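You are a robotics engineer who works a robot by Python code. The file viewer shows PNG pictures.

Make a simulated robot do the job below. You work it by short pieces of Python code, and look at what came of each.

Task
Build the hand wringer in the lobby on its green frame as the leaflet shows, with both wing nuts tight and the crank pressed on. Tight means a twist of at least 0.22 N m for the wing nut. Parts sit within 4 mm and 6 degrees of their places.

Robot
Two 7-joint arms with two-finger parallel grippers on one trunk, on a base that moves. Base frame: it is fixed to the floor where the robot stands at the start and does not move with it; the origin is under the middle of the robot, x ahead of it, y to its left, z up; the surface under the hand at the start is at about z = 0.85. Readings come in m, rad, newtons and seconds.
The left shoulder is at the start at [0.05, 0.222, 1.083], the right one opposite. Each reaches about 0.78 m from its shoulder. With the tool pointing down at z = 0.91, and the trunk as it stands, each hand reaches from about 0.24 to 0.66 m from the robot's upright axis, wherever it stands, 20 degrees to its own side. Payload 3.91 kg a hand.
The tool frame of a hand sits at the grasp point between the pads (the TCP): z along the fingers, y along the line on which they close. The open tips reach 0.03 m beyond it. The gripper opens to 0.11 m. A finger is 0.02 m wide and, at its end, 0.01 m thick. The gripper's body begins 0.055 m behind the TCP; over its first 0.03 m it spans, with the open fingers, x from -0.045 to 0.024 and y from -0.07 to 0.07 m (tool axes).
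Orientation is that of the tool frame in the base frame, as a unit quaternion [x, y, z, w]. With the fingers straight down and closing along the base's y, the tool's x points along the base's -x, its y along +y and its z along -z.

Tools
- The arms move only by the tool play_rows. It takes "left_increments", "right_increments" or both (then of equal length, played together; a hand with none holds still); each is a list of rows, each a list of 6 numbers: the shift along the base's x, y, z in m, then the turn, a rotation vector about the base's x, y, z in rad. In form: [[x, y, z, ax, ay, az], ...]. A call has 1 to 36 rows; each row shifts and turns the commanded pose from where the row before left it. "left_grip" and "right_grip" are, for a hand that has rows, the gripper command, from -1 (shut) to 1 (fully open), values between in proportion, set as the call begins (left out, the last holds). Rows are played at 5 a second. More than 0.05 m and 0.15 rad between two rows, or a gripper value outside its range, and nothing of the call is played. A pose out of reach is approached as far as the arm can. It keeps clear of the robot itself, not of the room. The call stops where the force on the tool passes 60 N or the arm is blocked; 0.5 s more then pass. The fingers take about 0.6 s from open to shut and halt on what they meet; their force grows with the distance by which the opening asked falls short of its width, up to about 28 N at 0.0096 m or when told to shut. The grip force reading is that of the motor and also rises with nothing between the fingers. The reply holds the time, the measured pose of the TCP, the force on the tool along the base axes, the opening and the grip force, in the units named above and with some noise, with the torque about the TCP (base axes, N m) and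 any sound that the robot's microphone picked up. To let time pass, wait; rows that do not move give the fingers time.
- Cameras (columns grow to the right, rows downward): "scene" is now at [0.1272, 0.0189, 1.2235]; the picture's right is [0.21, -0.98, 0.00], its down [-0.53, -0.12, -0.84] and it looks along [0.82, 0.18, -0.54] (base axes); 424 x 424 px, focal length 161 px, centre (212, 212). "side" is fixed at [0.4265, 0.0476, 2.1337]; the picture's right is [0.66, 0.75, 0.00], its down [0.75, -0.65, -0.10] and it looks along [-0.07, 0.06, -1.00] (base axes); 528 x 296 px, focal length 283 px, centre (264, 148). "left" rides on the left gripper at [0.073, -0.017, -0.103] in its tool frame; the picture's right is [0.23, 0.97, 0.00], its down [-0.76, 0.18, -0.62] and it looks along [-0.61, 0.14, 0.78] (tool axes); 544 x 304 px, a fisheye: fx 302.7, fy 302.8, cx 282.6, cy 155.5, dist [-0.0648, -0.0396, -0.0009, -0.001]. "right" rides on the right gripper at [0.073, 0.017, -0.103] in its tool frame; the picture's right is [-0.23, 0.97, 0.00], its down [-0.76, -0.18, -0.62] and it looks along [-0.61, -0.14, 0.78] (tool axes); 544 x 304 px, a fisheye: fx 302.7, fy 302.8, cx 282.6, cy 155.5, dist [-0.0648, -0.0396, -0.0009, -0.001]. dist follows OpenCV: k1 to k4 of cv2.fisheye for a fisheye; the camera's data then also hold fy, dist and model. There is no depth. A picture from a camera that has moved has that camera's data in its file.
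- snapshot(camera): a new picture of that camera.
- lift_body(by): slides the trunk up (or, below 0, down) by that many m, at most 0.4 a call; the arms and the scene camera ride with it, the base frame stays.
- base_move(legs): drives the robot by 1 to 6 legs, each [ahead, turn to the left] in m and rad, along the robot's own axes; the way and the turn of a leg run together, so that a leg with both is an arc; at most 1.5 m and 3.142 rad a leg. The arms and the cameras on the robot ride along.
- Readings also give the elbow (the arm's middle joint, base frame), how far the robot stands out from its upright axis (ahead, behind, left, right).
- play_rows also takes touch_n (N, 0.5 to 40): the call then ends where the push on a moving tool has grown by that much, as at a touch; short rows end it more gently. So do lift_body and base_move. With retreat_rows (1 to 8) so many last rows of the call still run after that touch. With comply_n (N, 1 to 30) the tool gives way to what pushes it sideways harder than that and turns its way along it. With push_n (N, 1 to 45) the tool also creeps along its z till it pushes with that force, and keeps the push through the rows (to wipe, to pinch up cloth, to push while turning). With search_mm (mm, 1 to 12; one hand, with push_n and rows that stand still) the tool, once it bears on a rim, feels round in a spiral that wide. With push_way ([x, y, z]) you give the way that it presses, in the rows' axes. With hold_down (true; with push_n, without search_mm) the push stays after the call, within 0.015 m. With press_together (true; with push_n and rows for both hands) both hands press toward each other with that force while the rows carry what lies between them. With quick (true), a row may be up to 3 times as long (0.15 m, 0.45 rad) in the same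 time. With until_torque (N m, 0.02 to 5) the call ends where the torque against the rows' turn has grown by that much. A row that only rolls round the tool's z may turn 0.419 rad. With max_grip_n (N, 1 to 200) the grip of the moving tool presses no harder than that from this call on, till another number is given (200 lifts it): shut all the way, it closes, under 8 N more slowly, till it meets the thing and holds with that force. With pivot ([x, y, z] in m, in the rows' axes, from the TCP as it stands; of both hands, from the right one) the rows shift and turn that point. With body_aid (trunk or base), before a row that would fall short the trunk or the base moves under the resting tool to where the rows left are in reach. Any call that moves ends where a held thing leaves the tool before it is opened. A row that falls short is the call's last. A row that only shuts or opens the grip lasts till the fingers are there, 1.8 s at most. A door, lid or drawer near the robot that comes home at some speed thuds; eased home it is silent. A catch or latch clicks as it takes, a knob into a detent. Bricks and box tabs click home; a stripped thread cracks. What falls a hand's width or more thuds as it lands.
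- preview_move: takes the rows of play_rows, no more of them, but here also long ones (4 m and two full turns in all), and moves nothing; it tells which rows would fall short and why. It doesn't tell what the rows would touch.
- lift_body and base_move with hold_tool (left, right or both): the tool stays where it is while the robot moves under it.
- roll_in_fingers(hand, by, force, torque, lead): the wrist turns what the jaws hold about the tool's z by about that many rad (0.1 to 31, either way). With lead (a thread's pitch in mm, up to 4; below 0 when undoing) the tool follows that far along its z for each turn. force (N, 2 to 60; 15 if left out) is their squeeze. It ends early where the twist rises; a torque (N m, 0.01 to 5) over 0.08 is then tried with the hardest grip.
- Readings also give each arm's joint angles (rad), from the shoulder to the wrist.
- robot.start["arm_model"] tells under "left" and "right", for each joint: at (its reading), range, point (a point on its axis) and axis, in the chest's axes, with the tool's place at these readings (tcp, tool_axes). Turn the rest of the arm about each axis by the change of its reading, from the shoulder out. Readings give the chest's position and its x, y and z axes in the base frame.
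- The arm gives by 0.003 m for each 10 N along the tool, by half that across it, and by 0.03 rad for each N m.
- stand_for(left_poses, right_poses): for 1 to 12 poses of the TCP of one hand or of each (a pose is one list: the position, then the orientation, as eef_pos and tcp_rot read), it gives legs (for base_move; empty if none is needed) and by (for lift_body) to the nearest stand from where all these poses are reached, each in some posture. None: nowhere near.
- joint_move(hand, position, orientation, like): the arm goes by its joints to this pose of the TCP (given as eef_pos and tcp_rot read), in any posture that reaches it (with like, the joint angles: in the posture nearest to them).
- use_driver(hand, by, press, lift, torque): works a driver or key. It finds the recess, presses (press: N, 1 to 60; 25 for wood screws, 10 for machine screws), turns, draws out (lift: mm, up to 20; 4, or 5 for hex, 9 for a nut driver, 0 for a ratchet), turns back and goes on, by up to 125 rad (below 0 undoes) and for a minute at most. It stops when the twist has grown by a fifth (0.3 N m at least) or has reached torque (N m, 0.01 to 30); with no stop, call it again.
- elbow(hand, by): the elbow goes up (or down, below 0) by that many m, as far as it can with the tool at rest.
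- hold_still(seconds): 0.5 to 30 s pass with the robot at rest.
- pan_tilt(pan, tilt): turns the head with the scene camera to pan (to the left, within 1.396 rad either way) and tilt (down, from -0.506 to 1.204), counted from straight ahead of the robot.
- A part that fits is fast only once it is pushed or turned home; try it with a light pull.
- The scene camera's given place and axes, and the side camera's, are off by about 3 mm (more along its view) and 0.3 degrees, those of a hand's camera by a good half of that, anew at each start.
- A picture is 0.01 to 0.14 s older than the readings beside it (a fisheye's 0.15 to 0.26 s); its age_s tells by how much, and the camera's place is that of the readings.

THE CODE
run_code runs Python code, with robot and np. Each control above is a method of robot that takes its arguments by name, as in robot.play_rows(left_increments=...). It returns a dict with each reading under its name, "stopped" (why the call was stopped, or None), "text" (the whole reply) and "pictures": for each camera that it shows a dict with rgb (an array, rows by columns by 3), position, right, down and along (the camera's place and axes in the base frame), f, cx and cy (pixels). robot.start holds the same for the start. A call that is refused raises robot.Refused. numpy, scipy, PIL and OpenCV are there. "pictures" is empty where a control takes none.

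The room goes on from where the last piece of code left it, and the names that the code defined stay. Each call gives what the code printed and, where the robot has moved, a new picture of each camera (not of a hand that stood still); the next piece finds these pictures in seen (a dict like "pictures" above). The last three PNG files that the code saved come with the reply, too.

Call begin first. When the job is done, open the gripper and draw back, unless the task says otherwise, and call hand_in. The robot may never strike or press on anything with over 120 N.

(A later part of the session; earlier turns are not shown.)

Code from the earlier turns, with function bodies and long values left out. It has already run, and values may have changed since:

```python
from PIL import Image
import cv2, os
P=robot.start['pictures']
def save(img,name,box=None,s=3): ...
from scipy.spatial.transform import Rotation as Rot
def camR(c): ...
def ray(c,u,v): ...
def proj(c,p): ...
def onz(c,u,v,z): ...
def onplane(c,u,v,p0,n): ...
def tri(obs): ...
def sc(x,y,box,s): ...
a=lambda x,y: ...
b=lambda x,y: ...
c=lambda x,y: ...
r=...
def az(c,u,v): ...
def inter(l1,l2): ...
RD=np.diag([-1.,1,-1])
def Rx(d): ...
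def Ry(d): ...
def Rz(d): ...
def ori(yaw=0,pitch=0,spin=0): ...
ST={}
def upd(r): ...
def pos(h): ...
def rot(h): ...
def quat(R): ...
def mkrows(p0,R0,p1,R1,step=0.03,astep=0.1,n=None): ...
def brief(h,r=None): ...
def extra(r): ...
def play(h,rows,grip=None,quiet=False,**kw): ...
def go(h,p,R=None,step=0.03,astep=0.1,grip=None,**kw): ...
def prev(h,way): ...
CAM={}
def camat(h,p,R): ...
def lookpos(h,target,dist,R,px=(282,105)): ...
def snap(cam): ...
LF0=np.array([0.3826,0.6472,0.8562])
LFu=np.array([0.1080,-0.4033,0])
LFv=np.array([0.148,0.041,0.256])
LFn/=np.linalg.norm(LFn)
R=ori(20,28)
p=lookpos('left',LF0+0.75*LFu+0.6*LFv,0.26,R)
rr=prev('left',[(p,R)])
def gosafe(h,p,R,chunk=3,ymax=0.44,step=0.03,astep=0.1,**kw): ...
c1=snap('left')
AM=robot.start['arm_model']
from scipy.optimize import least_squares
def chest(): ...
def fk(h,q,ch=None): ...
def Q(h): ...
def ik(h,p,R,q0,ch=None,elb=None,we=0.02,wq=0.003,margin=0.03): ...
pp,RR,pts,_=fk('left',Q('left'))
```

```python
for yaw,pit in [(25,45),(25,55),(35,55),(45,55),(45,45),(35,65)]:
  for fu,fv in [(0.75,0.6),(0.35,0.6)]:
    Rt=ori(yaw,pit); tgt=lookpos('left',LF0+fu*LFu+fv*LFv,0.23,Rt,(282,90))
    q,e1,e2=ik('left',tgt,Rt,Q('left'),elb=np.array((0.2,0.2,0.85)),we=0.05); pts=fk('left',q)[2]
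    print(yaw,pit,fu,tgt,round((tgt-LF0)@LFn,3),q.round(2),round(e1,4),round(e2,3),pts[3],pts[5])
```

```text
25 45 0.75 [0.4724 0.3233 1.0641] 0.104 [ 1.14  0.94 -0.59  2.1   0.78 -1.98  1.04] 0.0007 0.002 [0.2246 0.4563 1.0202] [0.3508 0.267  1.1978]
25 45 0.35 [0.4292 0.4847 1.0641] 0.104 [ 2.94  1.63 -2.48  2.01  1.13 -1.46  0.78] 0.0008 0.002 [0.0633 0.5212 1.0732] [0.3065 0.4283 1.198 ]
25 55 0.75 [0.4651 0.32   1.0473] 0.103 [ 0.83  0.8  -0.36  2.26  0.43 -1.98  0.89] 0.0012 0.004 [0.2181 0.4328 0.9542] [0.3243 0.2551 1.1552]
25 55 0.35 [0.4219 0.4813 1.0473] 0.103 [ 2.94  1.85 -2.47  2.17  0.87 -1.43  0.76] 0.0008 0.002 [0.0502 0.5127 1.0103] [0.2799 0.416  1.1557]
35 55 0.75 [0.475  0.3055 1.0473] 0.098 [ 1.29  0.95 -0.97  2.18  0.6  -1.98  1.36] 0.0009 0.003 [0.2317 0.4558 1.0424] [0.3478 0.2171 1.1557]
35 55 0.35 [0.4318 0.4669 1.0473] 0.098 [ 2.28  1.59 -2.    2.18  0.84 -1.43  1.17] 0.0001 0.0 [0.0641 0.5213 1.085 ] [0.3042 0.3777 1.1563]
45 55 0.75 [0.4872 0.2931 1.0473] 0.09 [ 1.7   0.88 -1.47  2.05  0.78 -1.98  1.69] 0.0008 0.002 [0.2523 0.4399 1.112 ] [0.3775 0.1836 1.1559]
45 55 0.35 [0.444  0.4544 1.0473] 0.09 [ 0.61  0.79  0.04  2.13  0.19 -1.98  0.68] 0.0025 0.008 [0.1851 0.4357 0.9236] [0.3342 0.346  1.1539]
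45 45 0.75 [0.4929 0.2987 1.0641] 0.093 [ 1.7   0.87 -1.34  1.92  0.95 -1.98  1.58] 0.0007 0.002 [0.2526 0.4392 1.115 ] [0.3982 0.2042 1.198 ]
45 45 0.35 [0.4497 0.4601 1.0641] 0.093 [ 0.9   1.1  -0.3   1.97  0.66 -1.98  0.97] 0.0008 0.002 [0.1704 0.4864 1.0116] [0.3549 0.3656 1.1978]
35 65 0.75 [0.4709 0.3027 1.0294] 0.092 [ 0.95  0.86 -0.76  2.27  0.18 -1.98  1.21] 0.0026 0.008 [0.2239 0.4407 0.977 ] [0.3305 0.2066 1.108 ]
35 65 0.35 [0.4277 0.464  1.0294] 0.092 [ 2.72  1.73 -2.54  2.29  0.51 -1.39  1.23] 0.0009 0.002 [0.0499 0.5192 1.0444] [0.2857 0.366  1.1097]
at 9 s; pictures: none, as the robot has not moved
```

```python
for yaw,pit in [(25,35),(35,35),(45,35),(55,35),(45,25),(55,25),(60,45),(50,45)]:
  for fu,fv,d in [(0.65,0.6,0.26),(0.35,0.6,0.33)]:
    Rt=ori(yaw,pit); tgt=lookpos('left',LF0+fu*LFu+fv*LFv,d,Rt,(295,95))
    q,e1,e2=ik('left',tgt,Rt,Q('left')); pts=fk('left',q)[2]
    print(yaw,pit,fu,tgt,round((tgt-LF0)@LFn,3),q.round(2),round(e1,4),round(e2,3),pts[3],pts[5])
```

```text
25 35 0.65 [0.4543 0.3441 1.0916] 0.129 [ 2.18  1.17 -1.71  1.98  1.38 -1.65  1.17] 0.0 0.0 [0.1599 0.4903 1.1571] [0.3555 0.2981 1.2472]
25 35 0.35 [0.3713 0.4304 1.1252] 0.196 [ 2.3   1.49 -1.57  2.05  1.44 -1.83  0.88] 0.0 0.0 [0.0812 0.5186 1.1114] [0.2725 0.3844 1.2808]
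35 35 0.65 [0.467  0.33   1.0916] 0.122 [ 2.18  1.05 -1.75  1.91  1.36 -1.71  1.38] 0.0 0.0 [0.187  0.4716 1.1746] [0.3777 0.2675 1.2472]
35 35 0.35 [0.3908 0.4079 1.1252] 0.185 [ 2.29  1.35 -1.63  2.03  1.4  -1.88  1.14] 0.0 0.0 [0.1126 0.5098 1.1371] [0.3015 0.3455 1.2808]
45 35 0.65 [0.482  0.3182 1.0916] 0.112 [ 2.17  0.92 -1.79  1.82  1.36 -1.77  1.56] 0.0 0.0 [0.2128 0.4489 1.1898] [0.4049 0.2412 1.2472]
45 35 0.35 [0.4139 0.3892 1.1252] 0.17 [ 2.28  1.2  -1.7   1.96  1.37 -1.91  1.37] 0.0 0.0 [0.1459 0.494  1.1632] [0.3368 0.3123 1.2809]
55 35 0.65 [0.4988 0.3092 1.0916] 0.1 [ 2.16  0.8  -1.83  1.68  1.38 -1.82  1.7 ] 0.0 0.0 [0.2363 0.4232 1.2015] [0.4362 0.2201 1.2472]
55 35 0.35 [0.4399 0.3748 1.1252] 0.151 [ 2.27  1.05 -1.77  1.83  1.37 -1.94  1.56] 0.0 0.0 [0.1782 0.4718 1.1861] [0.3773 0.2856 1.2809]
45 25 0.65 [0.4932 0.3294 1.1089] 0.109 [ 2.18  0.89 -1.77  1.6   1.52 -1.79  1.4 ] 0.0 0.0 [0.2178 0.4415 1.1969] [0.4363 0.2727 1.2811]
45 25 0.35 [0.4298 0.4052 1.1525] 0.167 [ 2.32  1.11 -1.71  1.67  1.51 -1.95  1.22] 0.0 0.0 [0.1605 0.4818 1.182 ] [0.373  0.3485 1.3247]
55 25 0.65 [0.5078 0.3222 1.1089] 0.098 [ 2.17  0.79 -1.8   1.48  1.52 -1.82  1.55] 0.0 0.0 [0.2365 0.4205 1.2056] [0.4617 0.2565 1.2811]
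55 25 0.35 [0.4528 0.3933 1.1525] 0.151 [ 2.3   1.   -1.76  1.56  1.5  -1.96  1.39] 0.0 0.0 [0.1847 0.4626 1.1988] [0.4067 0.3276 1.3247]
60 45 0.65 [0.5014 0.295  1.0718] 0.091 [ 2.11  0.72 -1.88  1.75  1.24 -1.87  1.9 ] 0.0 0.0 [0.2549 0.4049 1.2002] [0.4341 0.1787 1.2062]
60 45 0.35 [0.445  0.3542 1.0944] 0.136 [ 2.2   0.98 -1.83  1.96  1.22 -1.96  1.8 ] 0.0 0.0 [0.1986 0.4602 1.1859] [0.3777 0.238  1.2288]
50 45 0.65 [0.4821 0.3037 1.0718] 0.105 [ 2.13  0.86 -1.84  1.92  1.2  -1.82  1.78] 0.0 0.0 [0.2294 0.4362 1.1891] [0.3957 0.2009 1.2062]
50 45 0.35 [0.4153 0.3681 1.0944] 0.157 [ 2.22  1.17 -1.76  2.13  1.2  -1.92  1.63] 0.0 0.0 [0.1595 0.4891 1.1618] [0.3289 0.2652 1.2288]
at 9 s; pictures: none, as the robot has not moved
```

```python
Rt=ori(38,35); tgt=np.array([0.475,0.255,1.13])
q,e1,e2=ik('left',tgt,Rt,Q('left')); print(q,fk('left',q)[2][3],(tgt-LF0)@LFn)
if fk('left',q)[2][3][1]<0.44: gosafe('left',tgt,Rt,chunk=2,ymax=0.446)
c1=snap('left')
def rectify(c,o,u,v,W,H):
    X,Y=np.meshgrid((np.arange(W)+.5)/W,(np.arange(H)+.5)/H)
    pts=o+X.reshape(-1,1)*u+Y.reshape(-1,1)*v
    uv=proj(c,pts).reshape(H,W,2).astype(np.float32)
    return cv2.remap(c['rgb'],uv[...,0],uv[...,1],cv2.INTER_CUBIC)
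save(rectify(c1,LF0+LFv,LFu,-LFv,1400,1000),'a.png',None,1)
Rr=ori(5,0); pr=lookpos('right',[0.48,-0.23,0.86],0.27,Rr,(275,90)); print(pr)
prev('right',[(pr,Rr)])
```

```text
[ 2.2345  0.7801 -1.7345  1.7915  1.4728 -1.7994  1.5522] [0.2288 0.4187 1.2194] 0.1513076728161888
  >> left joints allow a turn about the tool's z of: [4.189, -1.745]
  elb [0.2137, 0.4368, 1.2103] [0.4303 0.2366 1.1236]
  >> left joints allow a turn about the tool's z of: [4.363, -1.571]
  elb [0.2225, 0.427, 1.2128] [0.4521 0.2461 1.1259]
  >> left joints allow a turn about the tool's z of: [4.538, -1.396]
  elb [0.2267, 0.4168, 1.2225] [0.4743 0.2539 1.1265]
left t 11.2 p [0.4743 0.2539 1.1265] z [ 0.452  0.354 -0.819] y [-0.621  0.784 -0.004] F [0.6, -0.2, 0.6] T [-0.01, 0.03, 0.0] w 0.1097 0.1 elb [0.2267, 0.4168, 1.2225] stop None
[ 0.4356 -0.2168  1.0004]
3 rows: every row is in reach
at 11 s; pictures: scene, left, side, a.png
```

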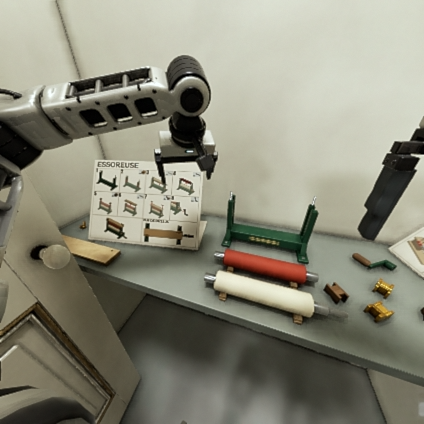

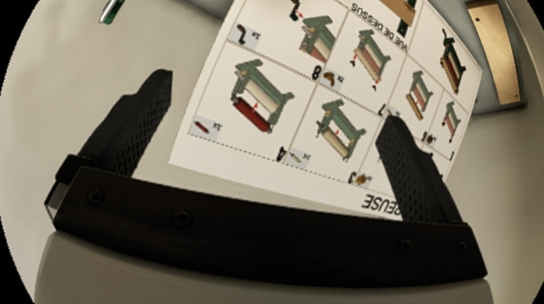

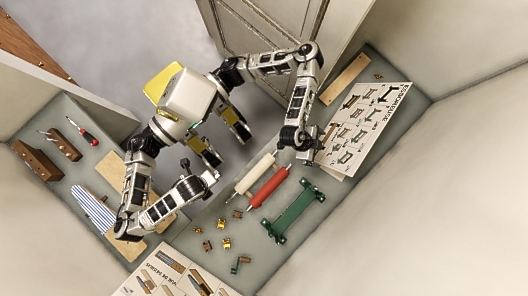

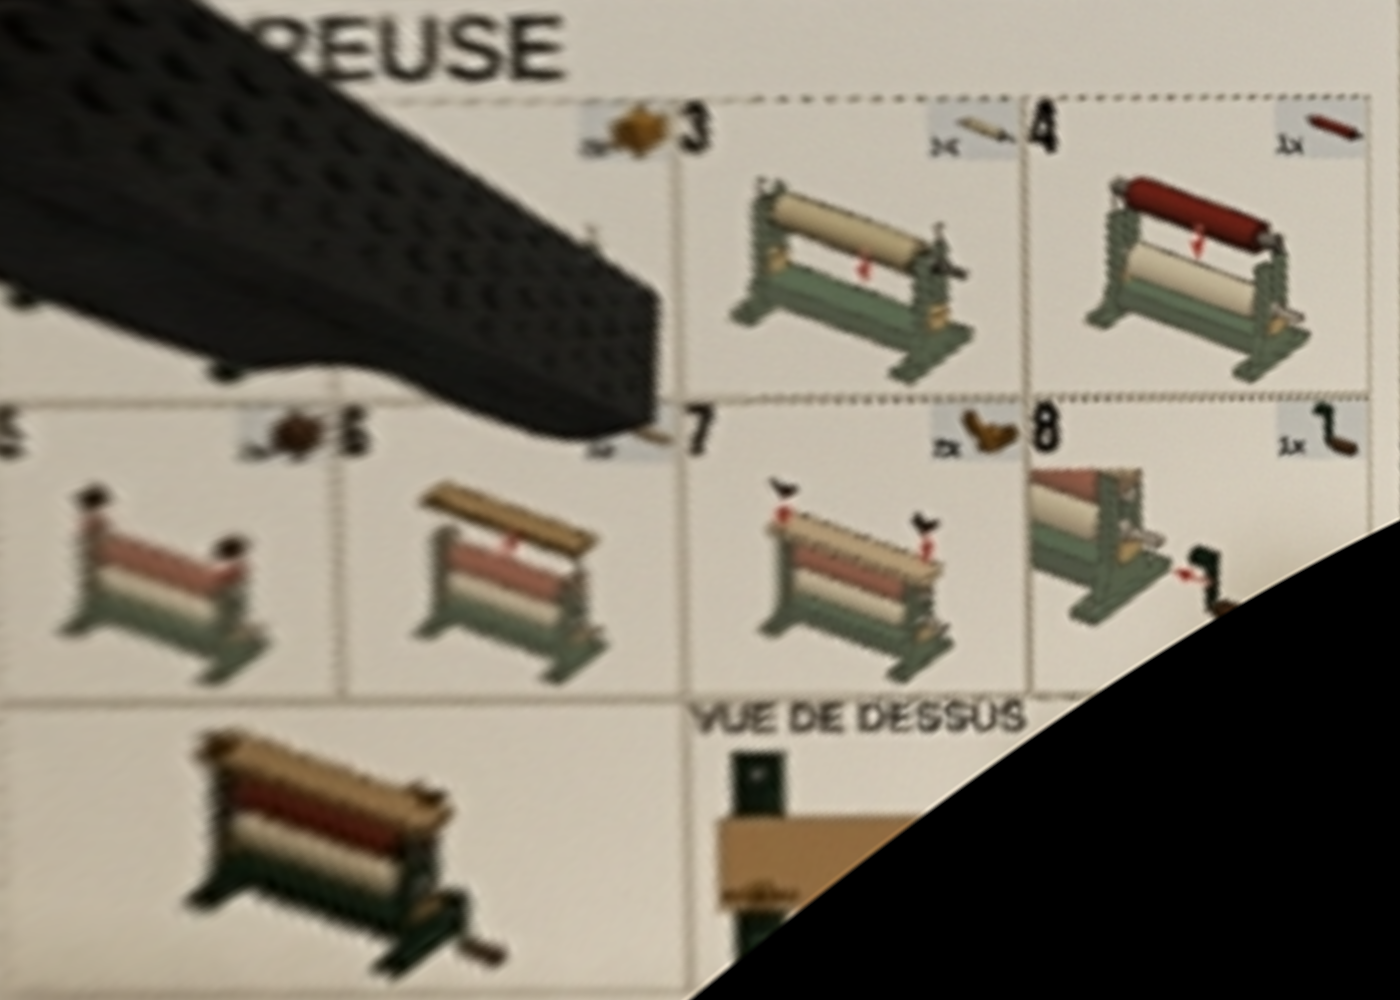

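```python
LV=[c1]
go('right',pr,Rr)
V={}
V['p1']=snap('right'); 
def show(c,name='a.png',s=2.5,flip=False,g=1.0):
    im=c['rgb']
    if g!=1: im=(255*(im/255.)**g).astype(np.uint8)
    save(im[::-1,::-1].copy() if flip else im,name,None,s)
show(V['p1'])
```

```text
>> right joints allow a turn about the tool's z of: [5.585, -0.698]
right t 13.3 p [ 0.4389 -0.2171  1.0009] z [-0.004 -0.004 -1.   ] y [-0.084  0.996 -0.004] F [-0.3, 0.5, -0.1] T [0.01, -0.02, 0.02] w 0.1101 0.0 elb [0.2489, -0.4332, 1.1568] stop None
at 13 s; pictures: scene, right, side, a.png
```

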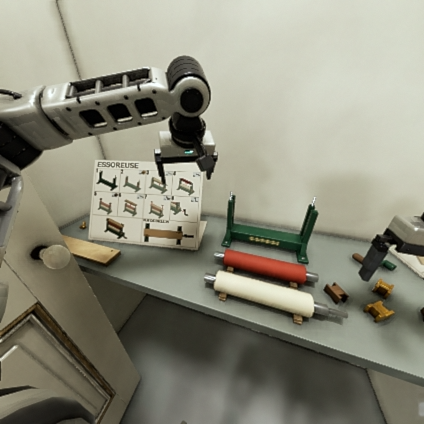

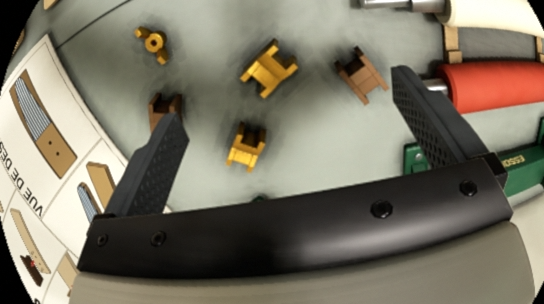

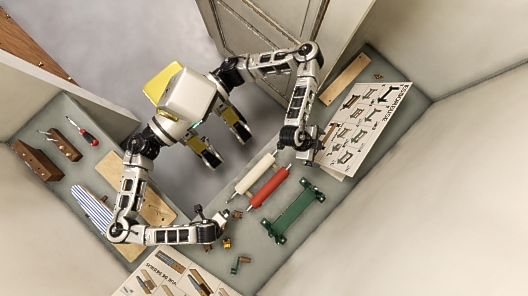

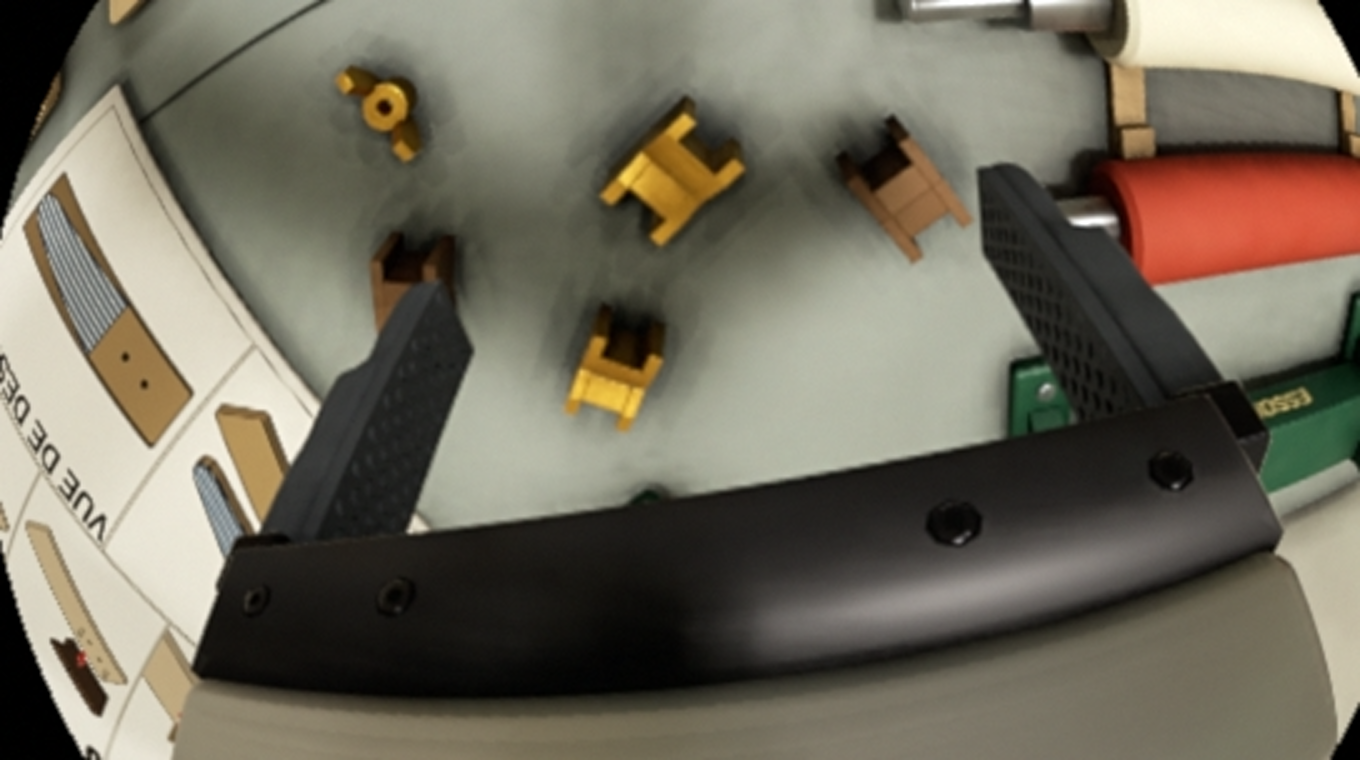

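```python
import time
def view(key,h='right',wait=0.5):
    upd(robot.hold_still(seconds=wait)); V[key]=snap(h); return V[key]
def crop(c,p,half=60,s=6,g=1.0,name=None):
    u,v=proj(c,p); x0,y0=int(round(u))-half,int(round(v))-half
    M=np.array([[s,0,-x0*s+(s-1)/2],[0,s,-y0*s+(s-1)/2]],float)
    im=cv2.warpAffine(c['rgb'],M,(2*half*s,2*half*s),flags=cv2.INTER_CUBIC)
    if g!=1: im=(255*(im/255.)**g).astype(np.uint8)
    if name: Image.fromarray(im).save(name)
    return im,(x0,y0)
go('right',[0.445,-0.215,0.945],ori(5,0)); view('b1a')
go('right',[0.455,-0.17,0.95],ori(20,0)); view('w1a')
go('right',[0.45,-0.20,0.95],ori(35,25)); view('w1b')
show(V['b1a'],'a.png',2.5,g=.8);show(V['w1a'],'b.png',2.5,g=.8);show(V['w1b'],'c.png',2.5,g=.8)
```

```text
>> right joints allow a turn about the tool's z of: [5.411, -0.698]
right t 14.1 p [ 0.4469 -0.2163  0.9427] z [ 0.002  0.    -1.   ] y [-0.084  0.996 -0.   ] F [1.4, -1.0, -0.2] T [-0.02, 0.01, 0.02] w 0.1101 0.0 elb [0.2555, -0.4353, 1.1337] stop None
  >> right joints allow a turn about the tool's z of: [5.76, -0.524]
right t 15.6 p [ 0.4519 -0.1677  0.9495] z [-0.003  0.008 -1.   ] y [-0.344  0.939  0.008] F [0.5, 0.0, 0.4] T [0.01, 0.01, -0.03] w 0.1101 0.1 elb [0.2809, -0.4038, 1.1383] stop None
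  >> right joints allow a turn about the tool's z of: [5.76, -0.175]
right t 17.7 p [ 0.4505 -0.201   0.9511] z [ 0.347  0.241 -0.906] y [-0.575  0.818 -0.003] F [0.3, -0.3, 0.1] T [0.0, -0.01, 0.02] w 0.1101 0.0 elb [0.2057, -0.4739, 1.1133] stop None
at 18 s; pictures: scene, right, side, a.png, b.png, c.png
```

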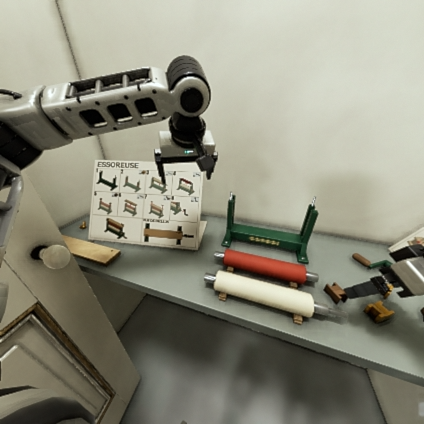

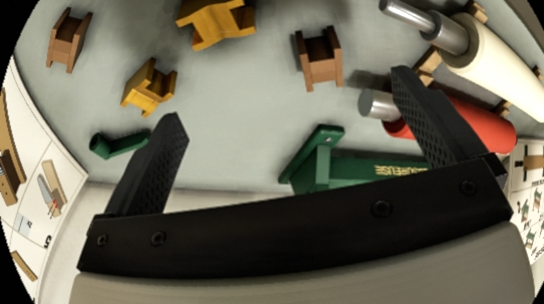

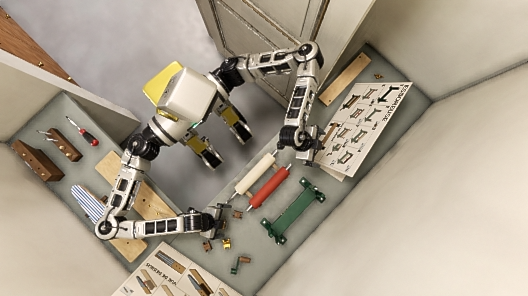

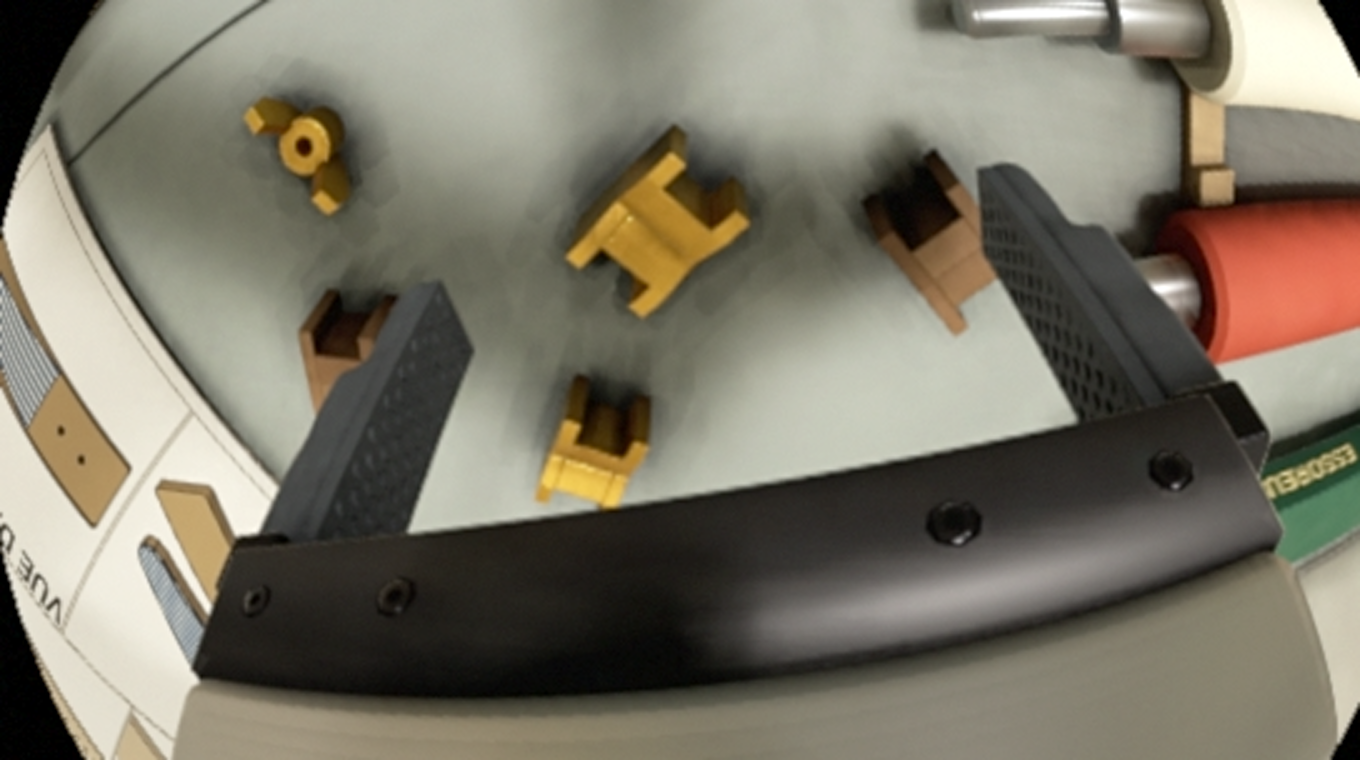

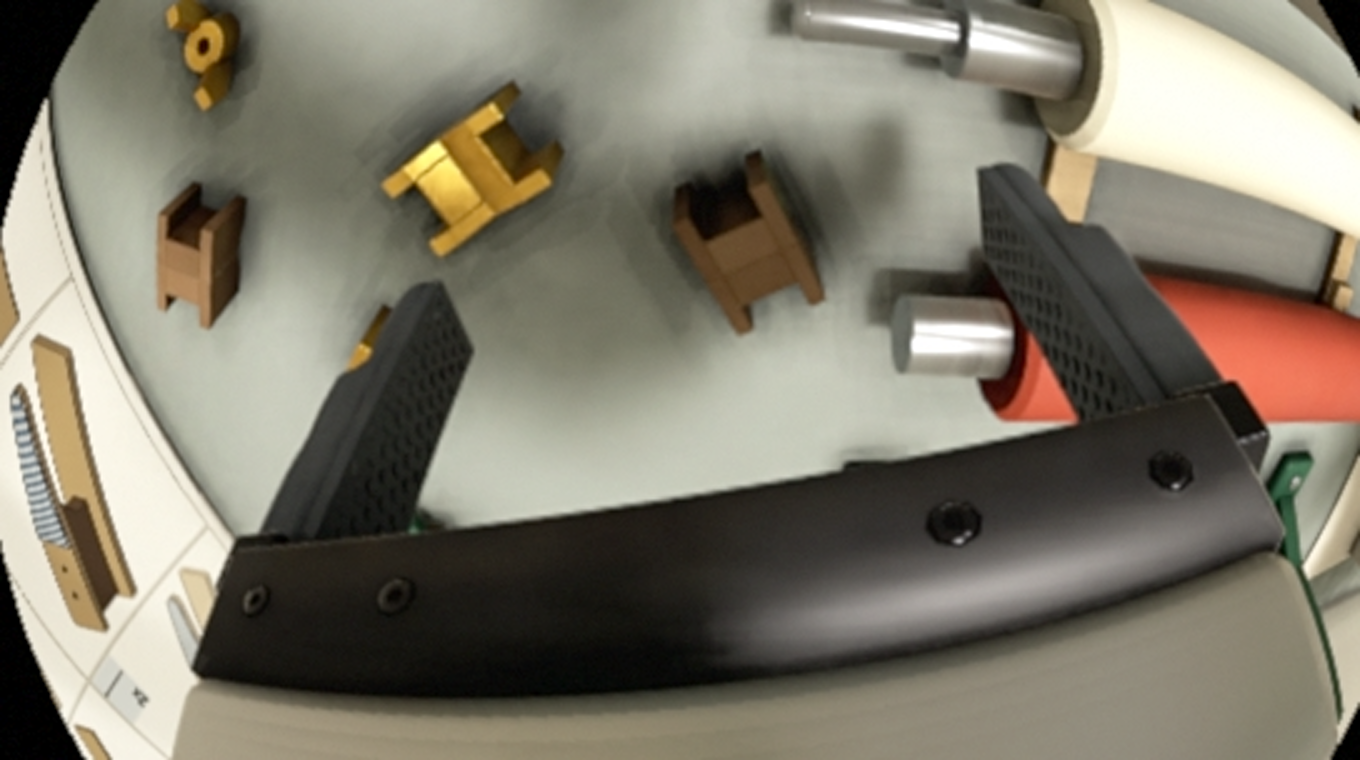

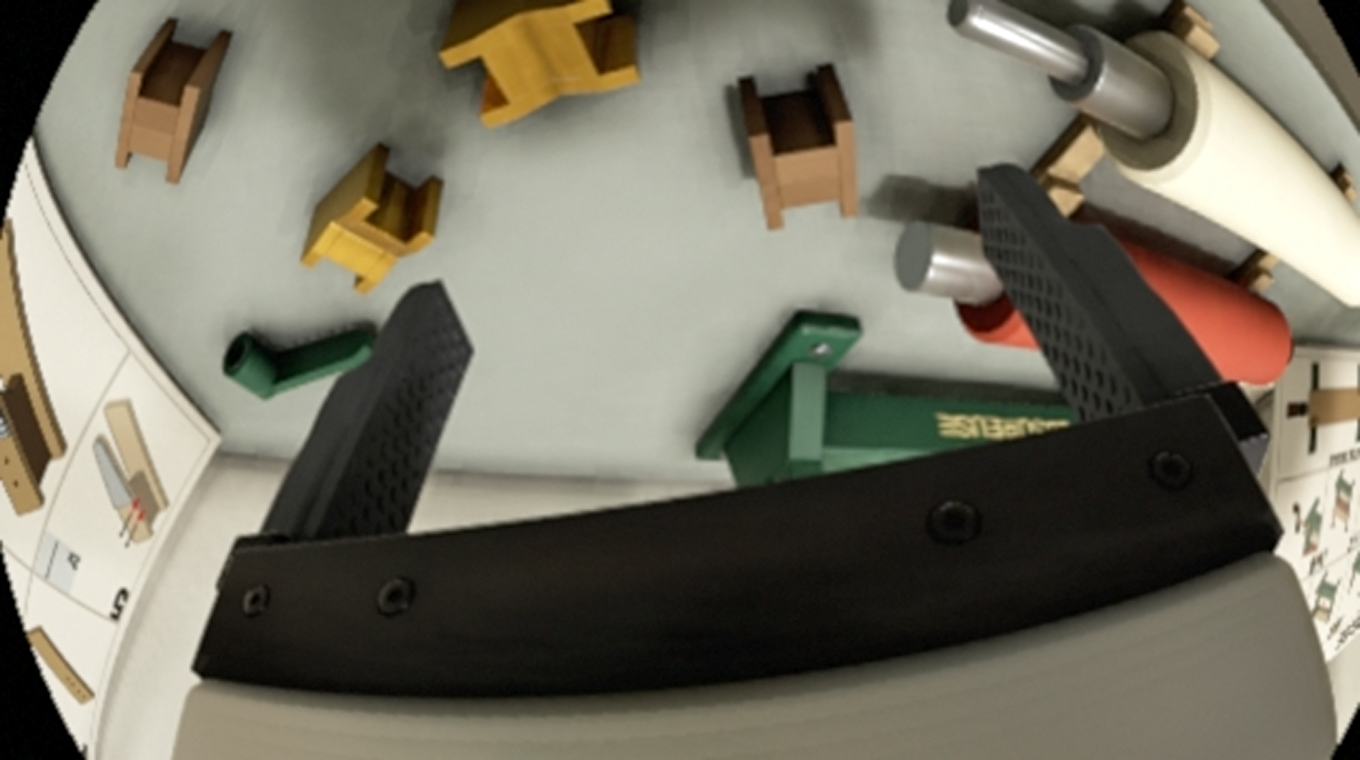

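```python
for i in range(5):
    upd(robot.hold_still(seconds=0.5)); cc=snap('right'); print(pos('right'),ST['right_tcp_rot'],fk('right',Q('right'))[0],cc['position'],cc['along'],ST['chest position'],ST['robot x, y, heading'])
def grid(im,org,s,stepp=10):
    im=im.copy(); H,W=im.shape[:2]
    for u in range((org[0]//stepp+1)*stepp,org[0]+W//s,stepp):
        x=int((u-org[0])*s+(s-1)/2); cv2.line(im,(x,0),(x,6),(255,0,0),1); cv2.putText(im,str(u),(x-12,18),0,0.38,(255,0,0),1)
    for v in range((org[1]//stepp+1)*stepp,org[1]+H//s,stepp):
        y=int((v-org[1])*s+(s-1)/2); cv2.line(im,(0,y),(6,y),(255,0,0),1); cv2.putText(im,str(v),(8,y+4),0,0.38,(255,0,0),1)
    return im
def multi(keys,p,half=50,s=6,g=0.8,name='a.png',wire=None,cols=2):
    ims=[];orgs=[]
    for k in keys:
        c=V[k]; im,o=crop(c,p,half,s,g); im=im.copy()
        if wire is not None:
            for seg in wire:
                seg=np.array(seg); 
                pts=np.concatenate([np.linspace(seg[i],seg[i+1],8) for i in range(len(seg)-1)])
                uv=(proj(c,pts)-o)*s+(s-1)/2
                if np.abs(uv).max()<1e4: cv2.polylines(im,[np.round(uv*16).astype(np.int32)],False,(0,255,255),1,cv2.LINE_AA,4)
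        cv2.putText(im,k,(5,im.shape[0]-6),0,0.6,(255,0,0),1)
        ims.append(im);orgs.append(o)
    while len(ims)%cols: ims.append(np.zeros_like(ims[0]))
    out=np.vstack([np.hstack(ims[i:i+cols]) for i in range(0,len(ims),cols)])
    Image.fromarray(out).save(name)
    W=2*half*s
    def f(x,y):
        i=int(x//W)+cols*int(y//W); o=orgs[i]
        return (V[keys[i]],o[0]+((x%W)-(s-1)/2)/s,o[1]+((y%W)-(s-1)/2)/s)
    return f
fa=multi(['p1','b1a','w1a','w1b'],[0.461,-0.229,0.865],name='a.png')
fb=multi(['p1','b1a','w1a','w1b'],[0.4755,-0.1494,0.865],name='b.png')
```

```text
[ 0.4502 -0.2023  0.9499] [-0.295, 0.931, 0.065, 0.205] [ 0.4489 -0.2026  0.9498] [ 0.3508 -0.2525  1.0143] [ 0.8004  0.3912 -0.4544] [-0.0006, -0.0003, 1.0827] [0.0022, -0.0028, 0.002]
[ 0.4502 -0.2023  0.9498] [-0.295, 0.931, 0.065, 0.205] [ 0.4489 -0.2026  0.9498] [ 0.3508 -0.2524  1.0143] [ 0.8003  0.3913 -0.4544] [-0.0006, -0.0003, 1.0827] [0.0022, -0.0028, 0.002]
[ 0.4502 -0.2023  0.9498] [-0.295, 0.931, 0.065, 0.205] [ 0.4489 -0.2026  0.9498] [ 0.3507 -0.2524  1.0142] [ 0.8002  0.3913 -0.4545] [-0.0006, -0.0003, 1.0827] [0.0022, -0.0028, 0.002]
[ 0.4502 -0.2023  0.9498] [-0.295, 0.931, 0.065, 0.205] [ 0.4489 -0.2026  0.9498] [ 0.3507 -0.2525  1.0142] [ 0.8003  0.3913 -0.4545] [-0.0006, -0.0003, 1.0827] [0.0022, -0.0028, 0.002]
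[ 0.4502 -0.2023  0.9498] [-0.295, 0.931, 0.065, 0.205] [ 0.4489 -0.2026  0.9498] [ 0.3507 -0.2525  1.0142] [ 0.8003  0.3913 -0.4545] [-0.0006, -0.0003, 1.0827] [0.0022, -0.0028, 0.002]
at 21 s; pictures: scene, side, a.png, b.png
```

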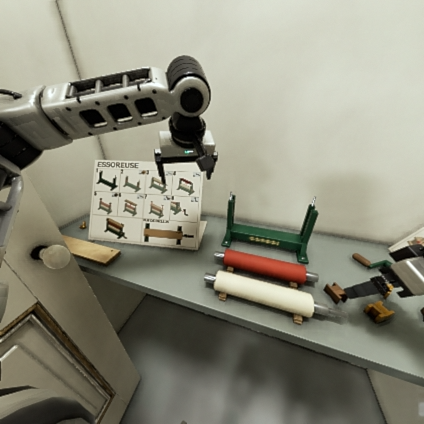

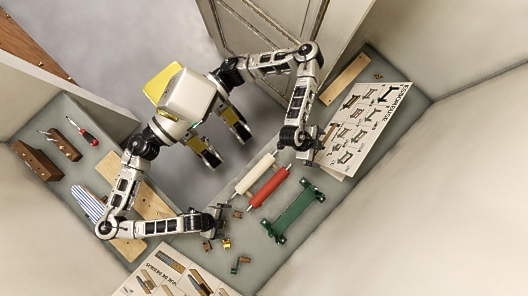

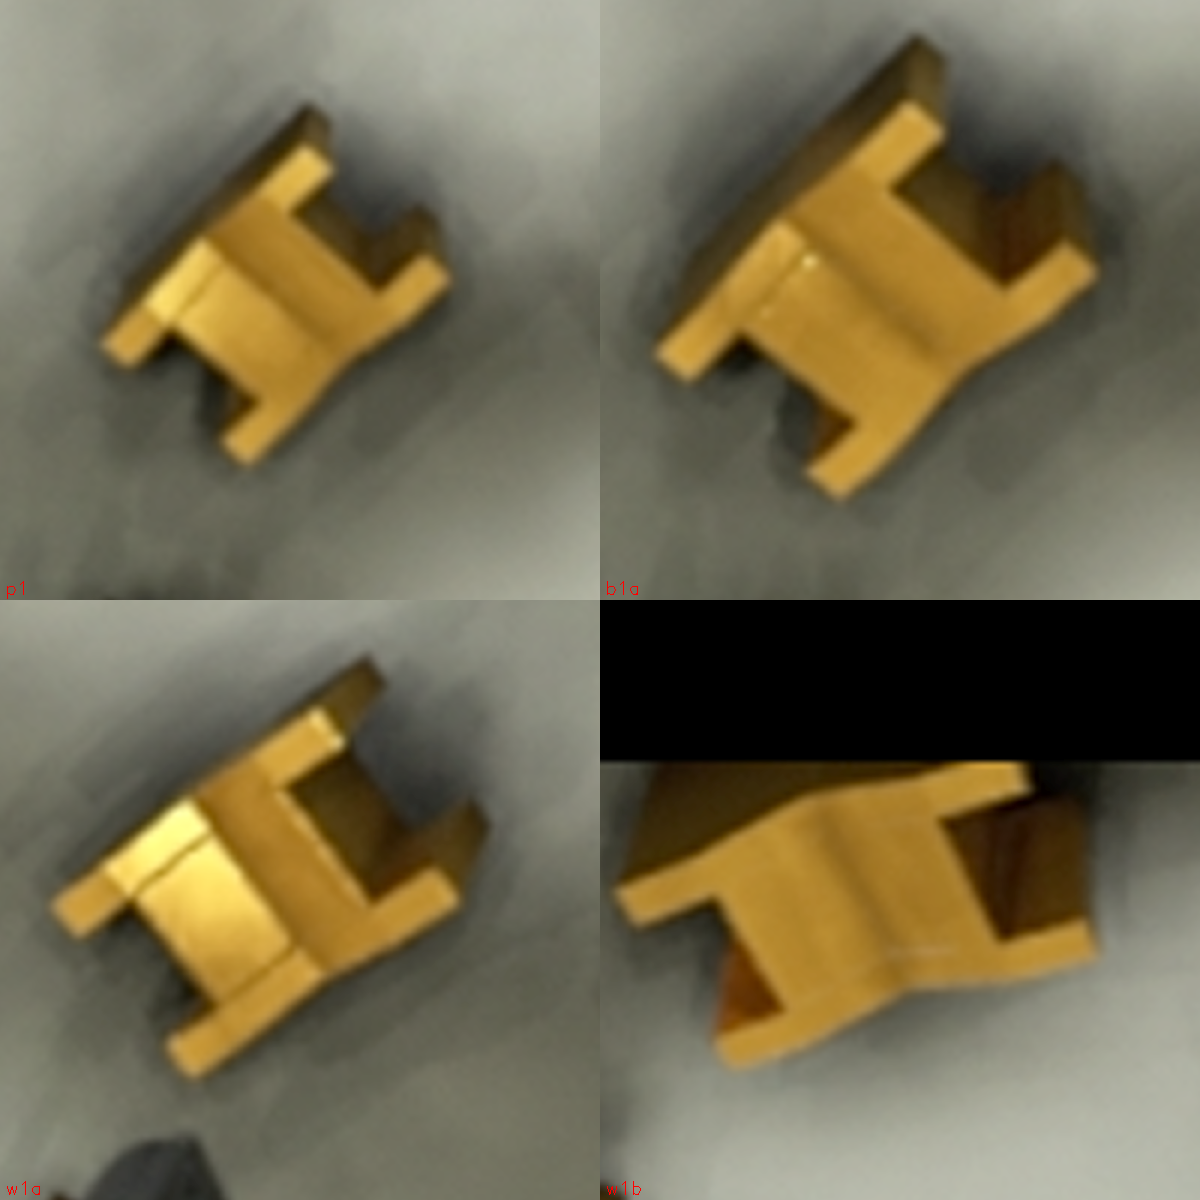

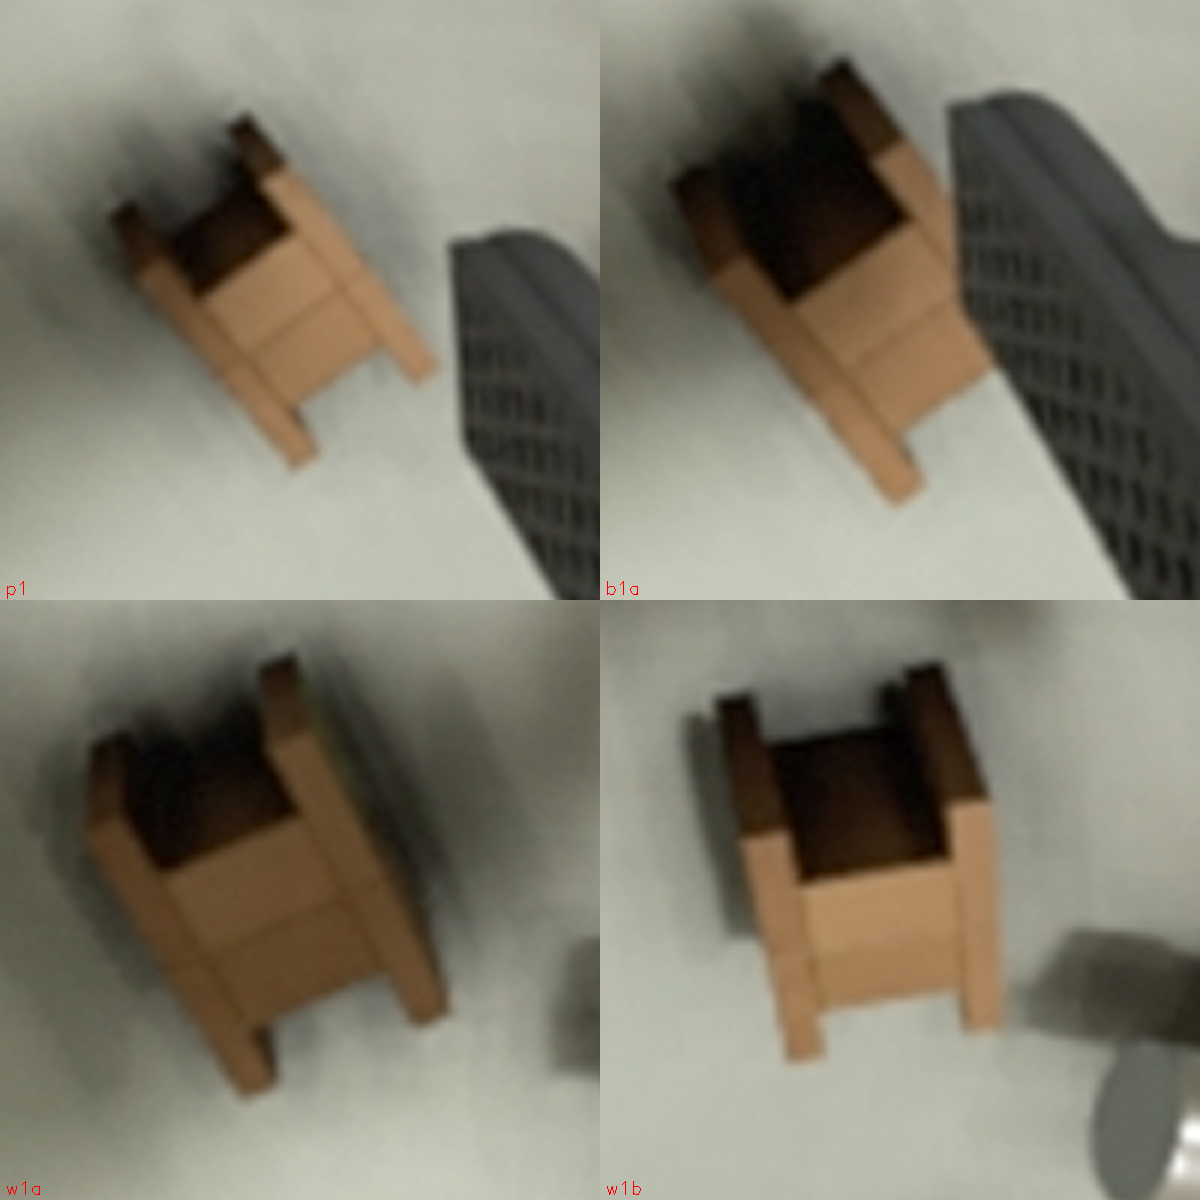

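```python
def T(f,*pts,label=''):
    p,e=tri([f(*x) for x in pts]); print(label,p,e); return p
A=T(fa,(305,145),(910,98),(318,706),label='brass top A')
B=T(fa,(453,280),(1100,272),(462,902),(1099,955),label='B')
C=T(fa,(248,468),(842,502),(196,1082),(732,1072),label='C')
D=T(fa,(100,346),(654,353),(50,906),(613,892),label='D')
T(fa,(310,100),(918,32),(368,653),label='bottom A')
T(fa,(203,237),(783,218),(191,797),(812,796),label='V')
g1=T(fa,(290,210),(889,187),(282,788),(940,821),label='g1'); g2=T(fa,(378,293),(1006,291),(373,906),(1003,942),label='g2')
g3=T(fa,(260,400),(857,422),(218,1005),(787,1010),label='g3'); g4=T(fa,(172,328),(742,332),(134,898),(718,898),label='g4')
n=np.linalg.norm
print(n(A-B),n(C-D),n(B-C),n(A-D),n(g1-g2),n(g3-g4),n(g2-g3),n(g1-g4),(A+B+C+D)/4,np.degrees(np.arctan2(*((A+B-C-D)[1::-1]))))
A2=T(fb,(287,166),(905,138),(308,735),(988,798),label='wood A')
B2=T(fb,(439,371),(450,1014),(1002,1029),label='B')
C2=T(fb,(296,471),(897,507),(243,1101),(788,1063),label='C')
D2=T(fb,(138,272),(710,277),(88,830),(745,837),label='D')
T(fb,(247,113),(843,55),(295,653),(941,662),label='bottom A')
T(fb,(110,216),(669,183),(92,745),(716,698),label='bottom D')
g1=T(fb,(295,229),(912,218),(301,811),(951,858),label='g1'); g2=T(fb,(202,297),(793,305),(166,874),(803,884),label='g2')
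g3=T(fb,(292,404),(900,434),(253,1026),(820,1007),label='g3'); g4=T(fb,(384,343),(388,974),(962,988),label='g4')
print(n(A2-D2),n(C2-B2),n(A2-B2),n(C2-D2),n(g1-g2),n(g3-g4),n(g2-g3),n(g1-g4),(A2+B2+C2+D2)/4,np.degrees(np.arctan2(*((B2+C2-A2-D2)[1::-1]))))
```

```text
brass top A [ 0.4315 -0.223   0.881 ] [[0.4, -1.0], [-0.9, 0.5], [0.2, 0.7]]
B [ 0.4579 -0.208   0.8702] [[-0.8, -0.0], [-2.0, -0.1], [1.4, 1.1], [1.8, -0.2]]
C [ 0.483  -0.2407  0.8704] [[-0.8, 0.1], [-1.6, -0.0], [1.1, 0.6], [1.5, -0.2]]
D [ 0.4594 -0.2576  0.8721] [[-0.9, -0.2], [-2.0, 0.3], [1.4, 0.8], [1.9, -0.3]]
bottom A [ 0.4318 -0.223   0.859 ] [[0.4, -0.7], [-0.7, 0.2], [0.1, 0.6]]
V [ 0.4475 -0.2409  0.8674] [[-0.7, -0.1], [-2.0, -0.2], [1.2, 1.0], [1.6, -0.1]]
g1 [ 0.4441 -0.2284  0.8721] [[-1.1, 0.4], [-2.1, 0.3], [1.4, 0.7], [2.5, -0.5]]
g2 [ 0.4584 -0.2181  0.8711] [[-0.6, 0.2], [-1.9, -0.1], [1.2, 0.6], [1.5, -0.1]]
g3 [ 0.4719 -0.2369  0.8717] [[-0.7, 0.1], [-1.9, -0.0], [1.2, 0.8], [1.7, -0.3]]
g4 [ 0.4587 -0.2471  0.8715] [[-0.8, -0.2], [-1.6, 0.0], [1.0, 1.1], [1.7, -0.4]]
0.032241571935235226 0.029037412962627455 0.041250097649230294 0.04531869744889213 0.01757338151625859 0.016668716436866002 0.023152189003150237 0.023700460854070703 [ 0.458  -0.2323  0.8735] 128.1749862575373
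wood A [ 0.4514 -0.1523  0.8713] [[-0.1, 0.1], [-1.8, 0.0], [0.9, 0.5], [1.2, -0.1]]
B [ 0.4847 -0.1303  0.8722] [[-0.5, -0.1], [0.1, 0.8], [0.6, -0.4]]
C [ 0.5002 -0.1523  0.8718] [[-0.2, 0.3], [-2.0, -0.0], [1.0, 0.6], [1.4, -0.2]]
D [ 0.466  -0.1748  0.8717] [[-0.6, 0.6], [-1.6, -0.5], [0.9, 0.8], [1.6, -0.3]]
bottom A [ 0.4514 -0.1522  0.846 ] [[0.0, -0.2], [-1.4, 0.1], [0.5, 0.9], [1.0, -0.2]]
bottom D [ 0.4665 -0.1749  0.8463] [[-0.5, -0.1], [-1.5, -0.0], [1.0, 0.8], [1.1, -0.1]]
g1 [ 0.4608 -0.1517  0.8719] [[-0.1, 0.1], [-1.9, -0.3], [0.9, 0.9], [1.3, -0.1]]
g2 [ 0.4704 -0.1656  0.872 ] [[-0.2, 0.4], [-1.8, -0.4], [0.8, 0.8], [1.4, -0.2]]
g3 [ 0.4898 -0.1526  0.871 ] [[-0.2, 0.8], [-2.5, -0.4], [1.1, 0.5], [2.0, -0.2]]
g4 [ 0.4802 -0.1387  0.8714] [[-0.4, 0.4], [0.0, 0.3], [0.8, -0.5]]
0.02684809684697587 0.026958890203580187 0.039856668245509784 0.040929100961248195 0.016956067638722472 0.01684308163138072 0.023364623769618814 0.023377242093278572 [ 0.4756 -0.1524  0.8718] 33.43590933381573
at 21 s; pictures: none, as the robot has not moved
```

```python
def settle(t=0.5): return upd(robot.hold_still(seconds=t))
tg=np.array([0.467,-0.192,0.87])
for key,(yaw,pit,spin) in dict(c1=(0,0,-60),c2=(0,0,-120),c3=(5,0,-180),c4=(5,35,-180),c5=(5,55,-180)).items():
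    Rt=ori(yaw,pit,spin); pt=lookpos('right',tg,0.235,Rt,(280,105))
    print(key,pt); assert pt[2]>0.96
    go('right',pt,Rt,astep=0.14); view(key)
print(Q('right'))
fa=multi(['c1','c2','c3','c4'],[0.458,-0.232,0.865],name='a.png')
fb=multi(['c1','c2','c3','c4'],[0.4755,-0.152,0.865],name='b.png')
show(V['c5'],'c.png')
```

```text
c1 [ 0.4571 -0.1522  0.9736]
  >> right joints allow a turn about the tool's z of: [4.363, -1.92]
right t 23.8 p [ 0.4557 -0.1517  0.9746] z [-0.002 -0.003 -1.   ] y [ 0.866  0.5   -0.003] F [-0.1, 1.2, 0.4] T [-0.04, 0.06, 0.0] w 0.1101 0.1 elb [0.2898, -0.3874, 1.1507] stop None
c2 [ 0.4965 -0.1636  0.9736]
  >> right joints allow a turn about the tool's z of: [3.316, -2.793]
right t 26.2 p [ 0.497  -0.1625  0.975 ] z [-0.001  0.002 -1.   ] y [ 0.864 -0.504 -0.002] F [-0.5, 0.2, -0.7] T [0.01, 0.01, 0.0] w 0.1101 0.1 elb [0.2979, -0.3714, 1.1578] stop None
c3 [ 0.5072 -0.1998  0.9736]
  >> right joints allow a turn about the tool's z of: [2.443, -3.665]
right t 28.5 p [ 0.5079 -0.2002  0.975 ] z [-0.002 -0.004 -1.   ] y [ 0.086 -0.996  0.004] F [-0.1, 0.0, 0.5] T [0.02, 0.02, 0.03] w 0.1101 0.1 elb [0.2851, -0.3867, 1.1642] stop None
c4 [ 0.4409 -0.2056  0.9775]
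  >> right joints allow a turn about the tool's z of: [1.745, -4.363]
right t 30.5 p [ 0.4404 -0.2036  0.9749] z [ 0.574  0.051 -0.817] y [ 0.087 -0.996 -0.002] F [-0.7, -0.2, 0.2] T [-0.03, 0.04, -0.01] w 0.1101 0.2 elb [0.1982, -0.4704, 1.1523] stop None
c5 [ 0.4059 -0.2087  0.9617]
  >> right hand out of reach, approached as far as the arm can: row 3 (row 3: joint 4 at its end (1 is at the shoulder); short by 0.01 m and 0.087 rad) | right joints allow a turn about the tool's z of: [1.571, -4.712]
right t 32.0 p [ 0.4157 -0.2084  0.9645] z [ 0.764  0.066 -0.641] y [ 0.088 -0.996  0.001] F [0.2, -0.5, -0.1] T [-0.02, 0.0, 0.0] w 0.1101 0.0 elb [0.1733, -0.4932, 1.1274] stop None
[ 1.946  1.182 -1.974  2.51  -2.407  1.203  1.443]
at 32 s; pictures: scene, right, side, a.png, b.png, c.png
```

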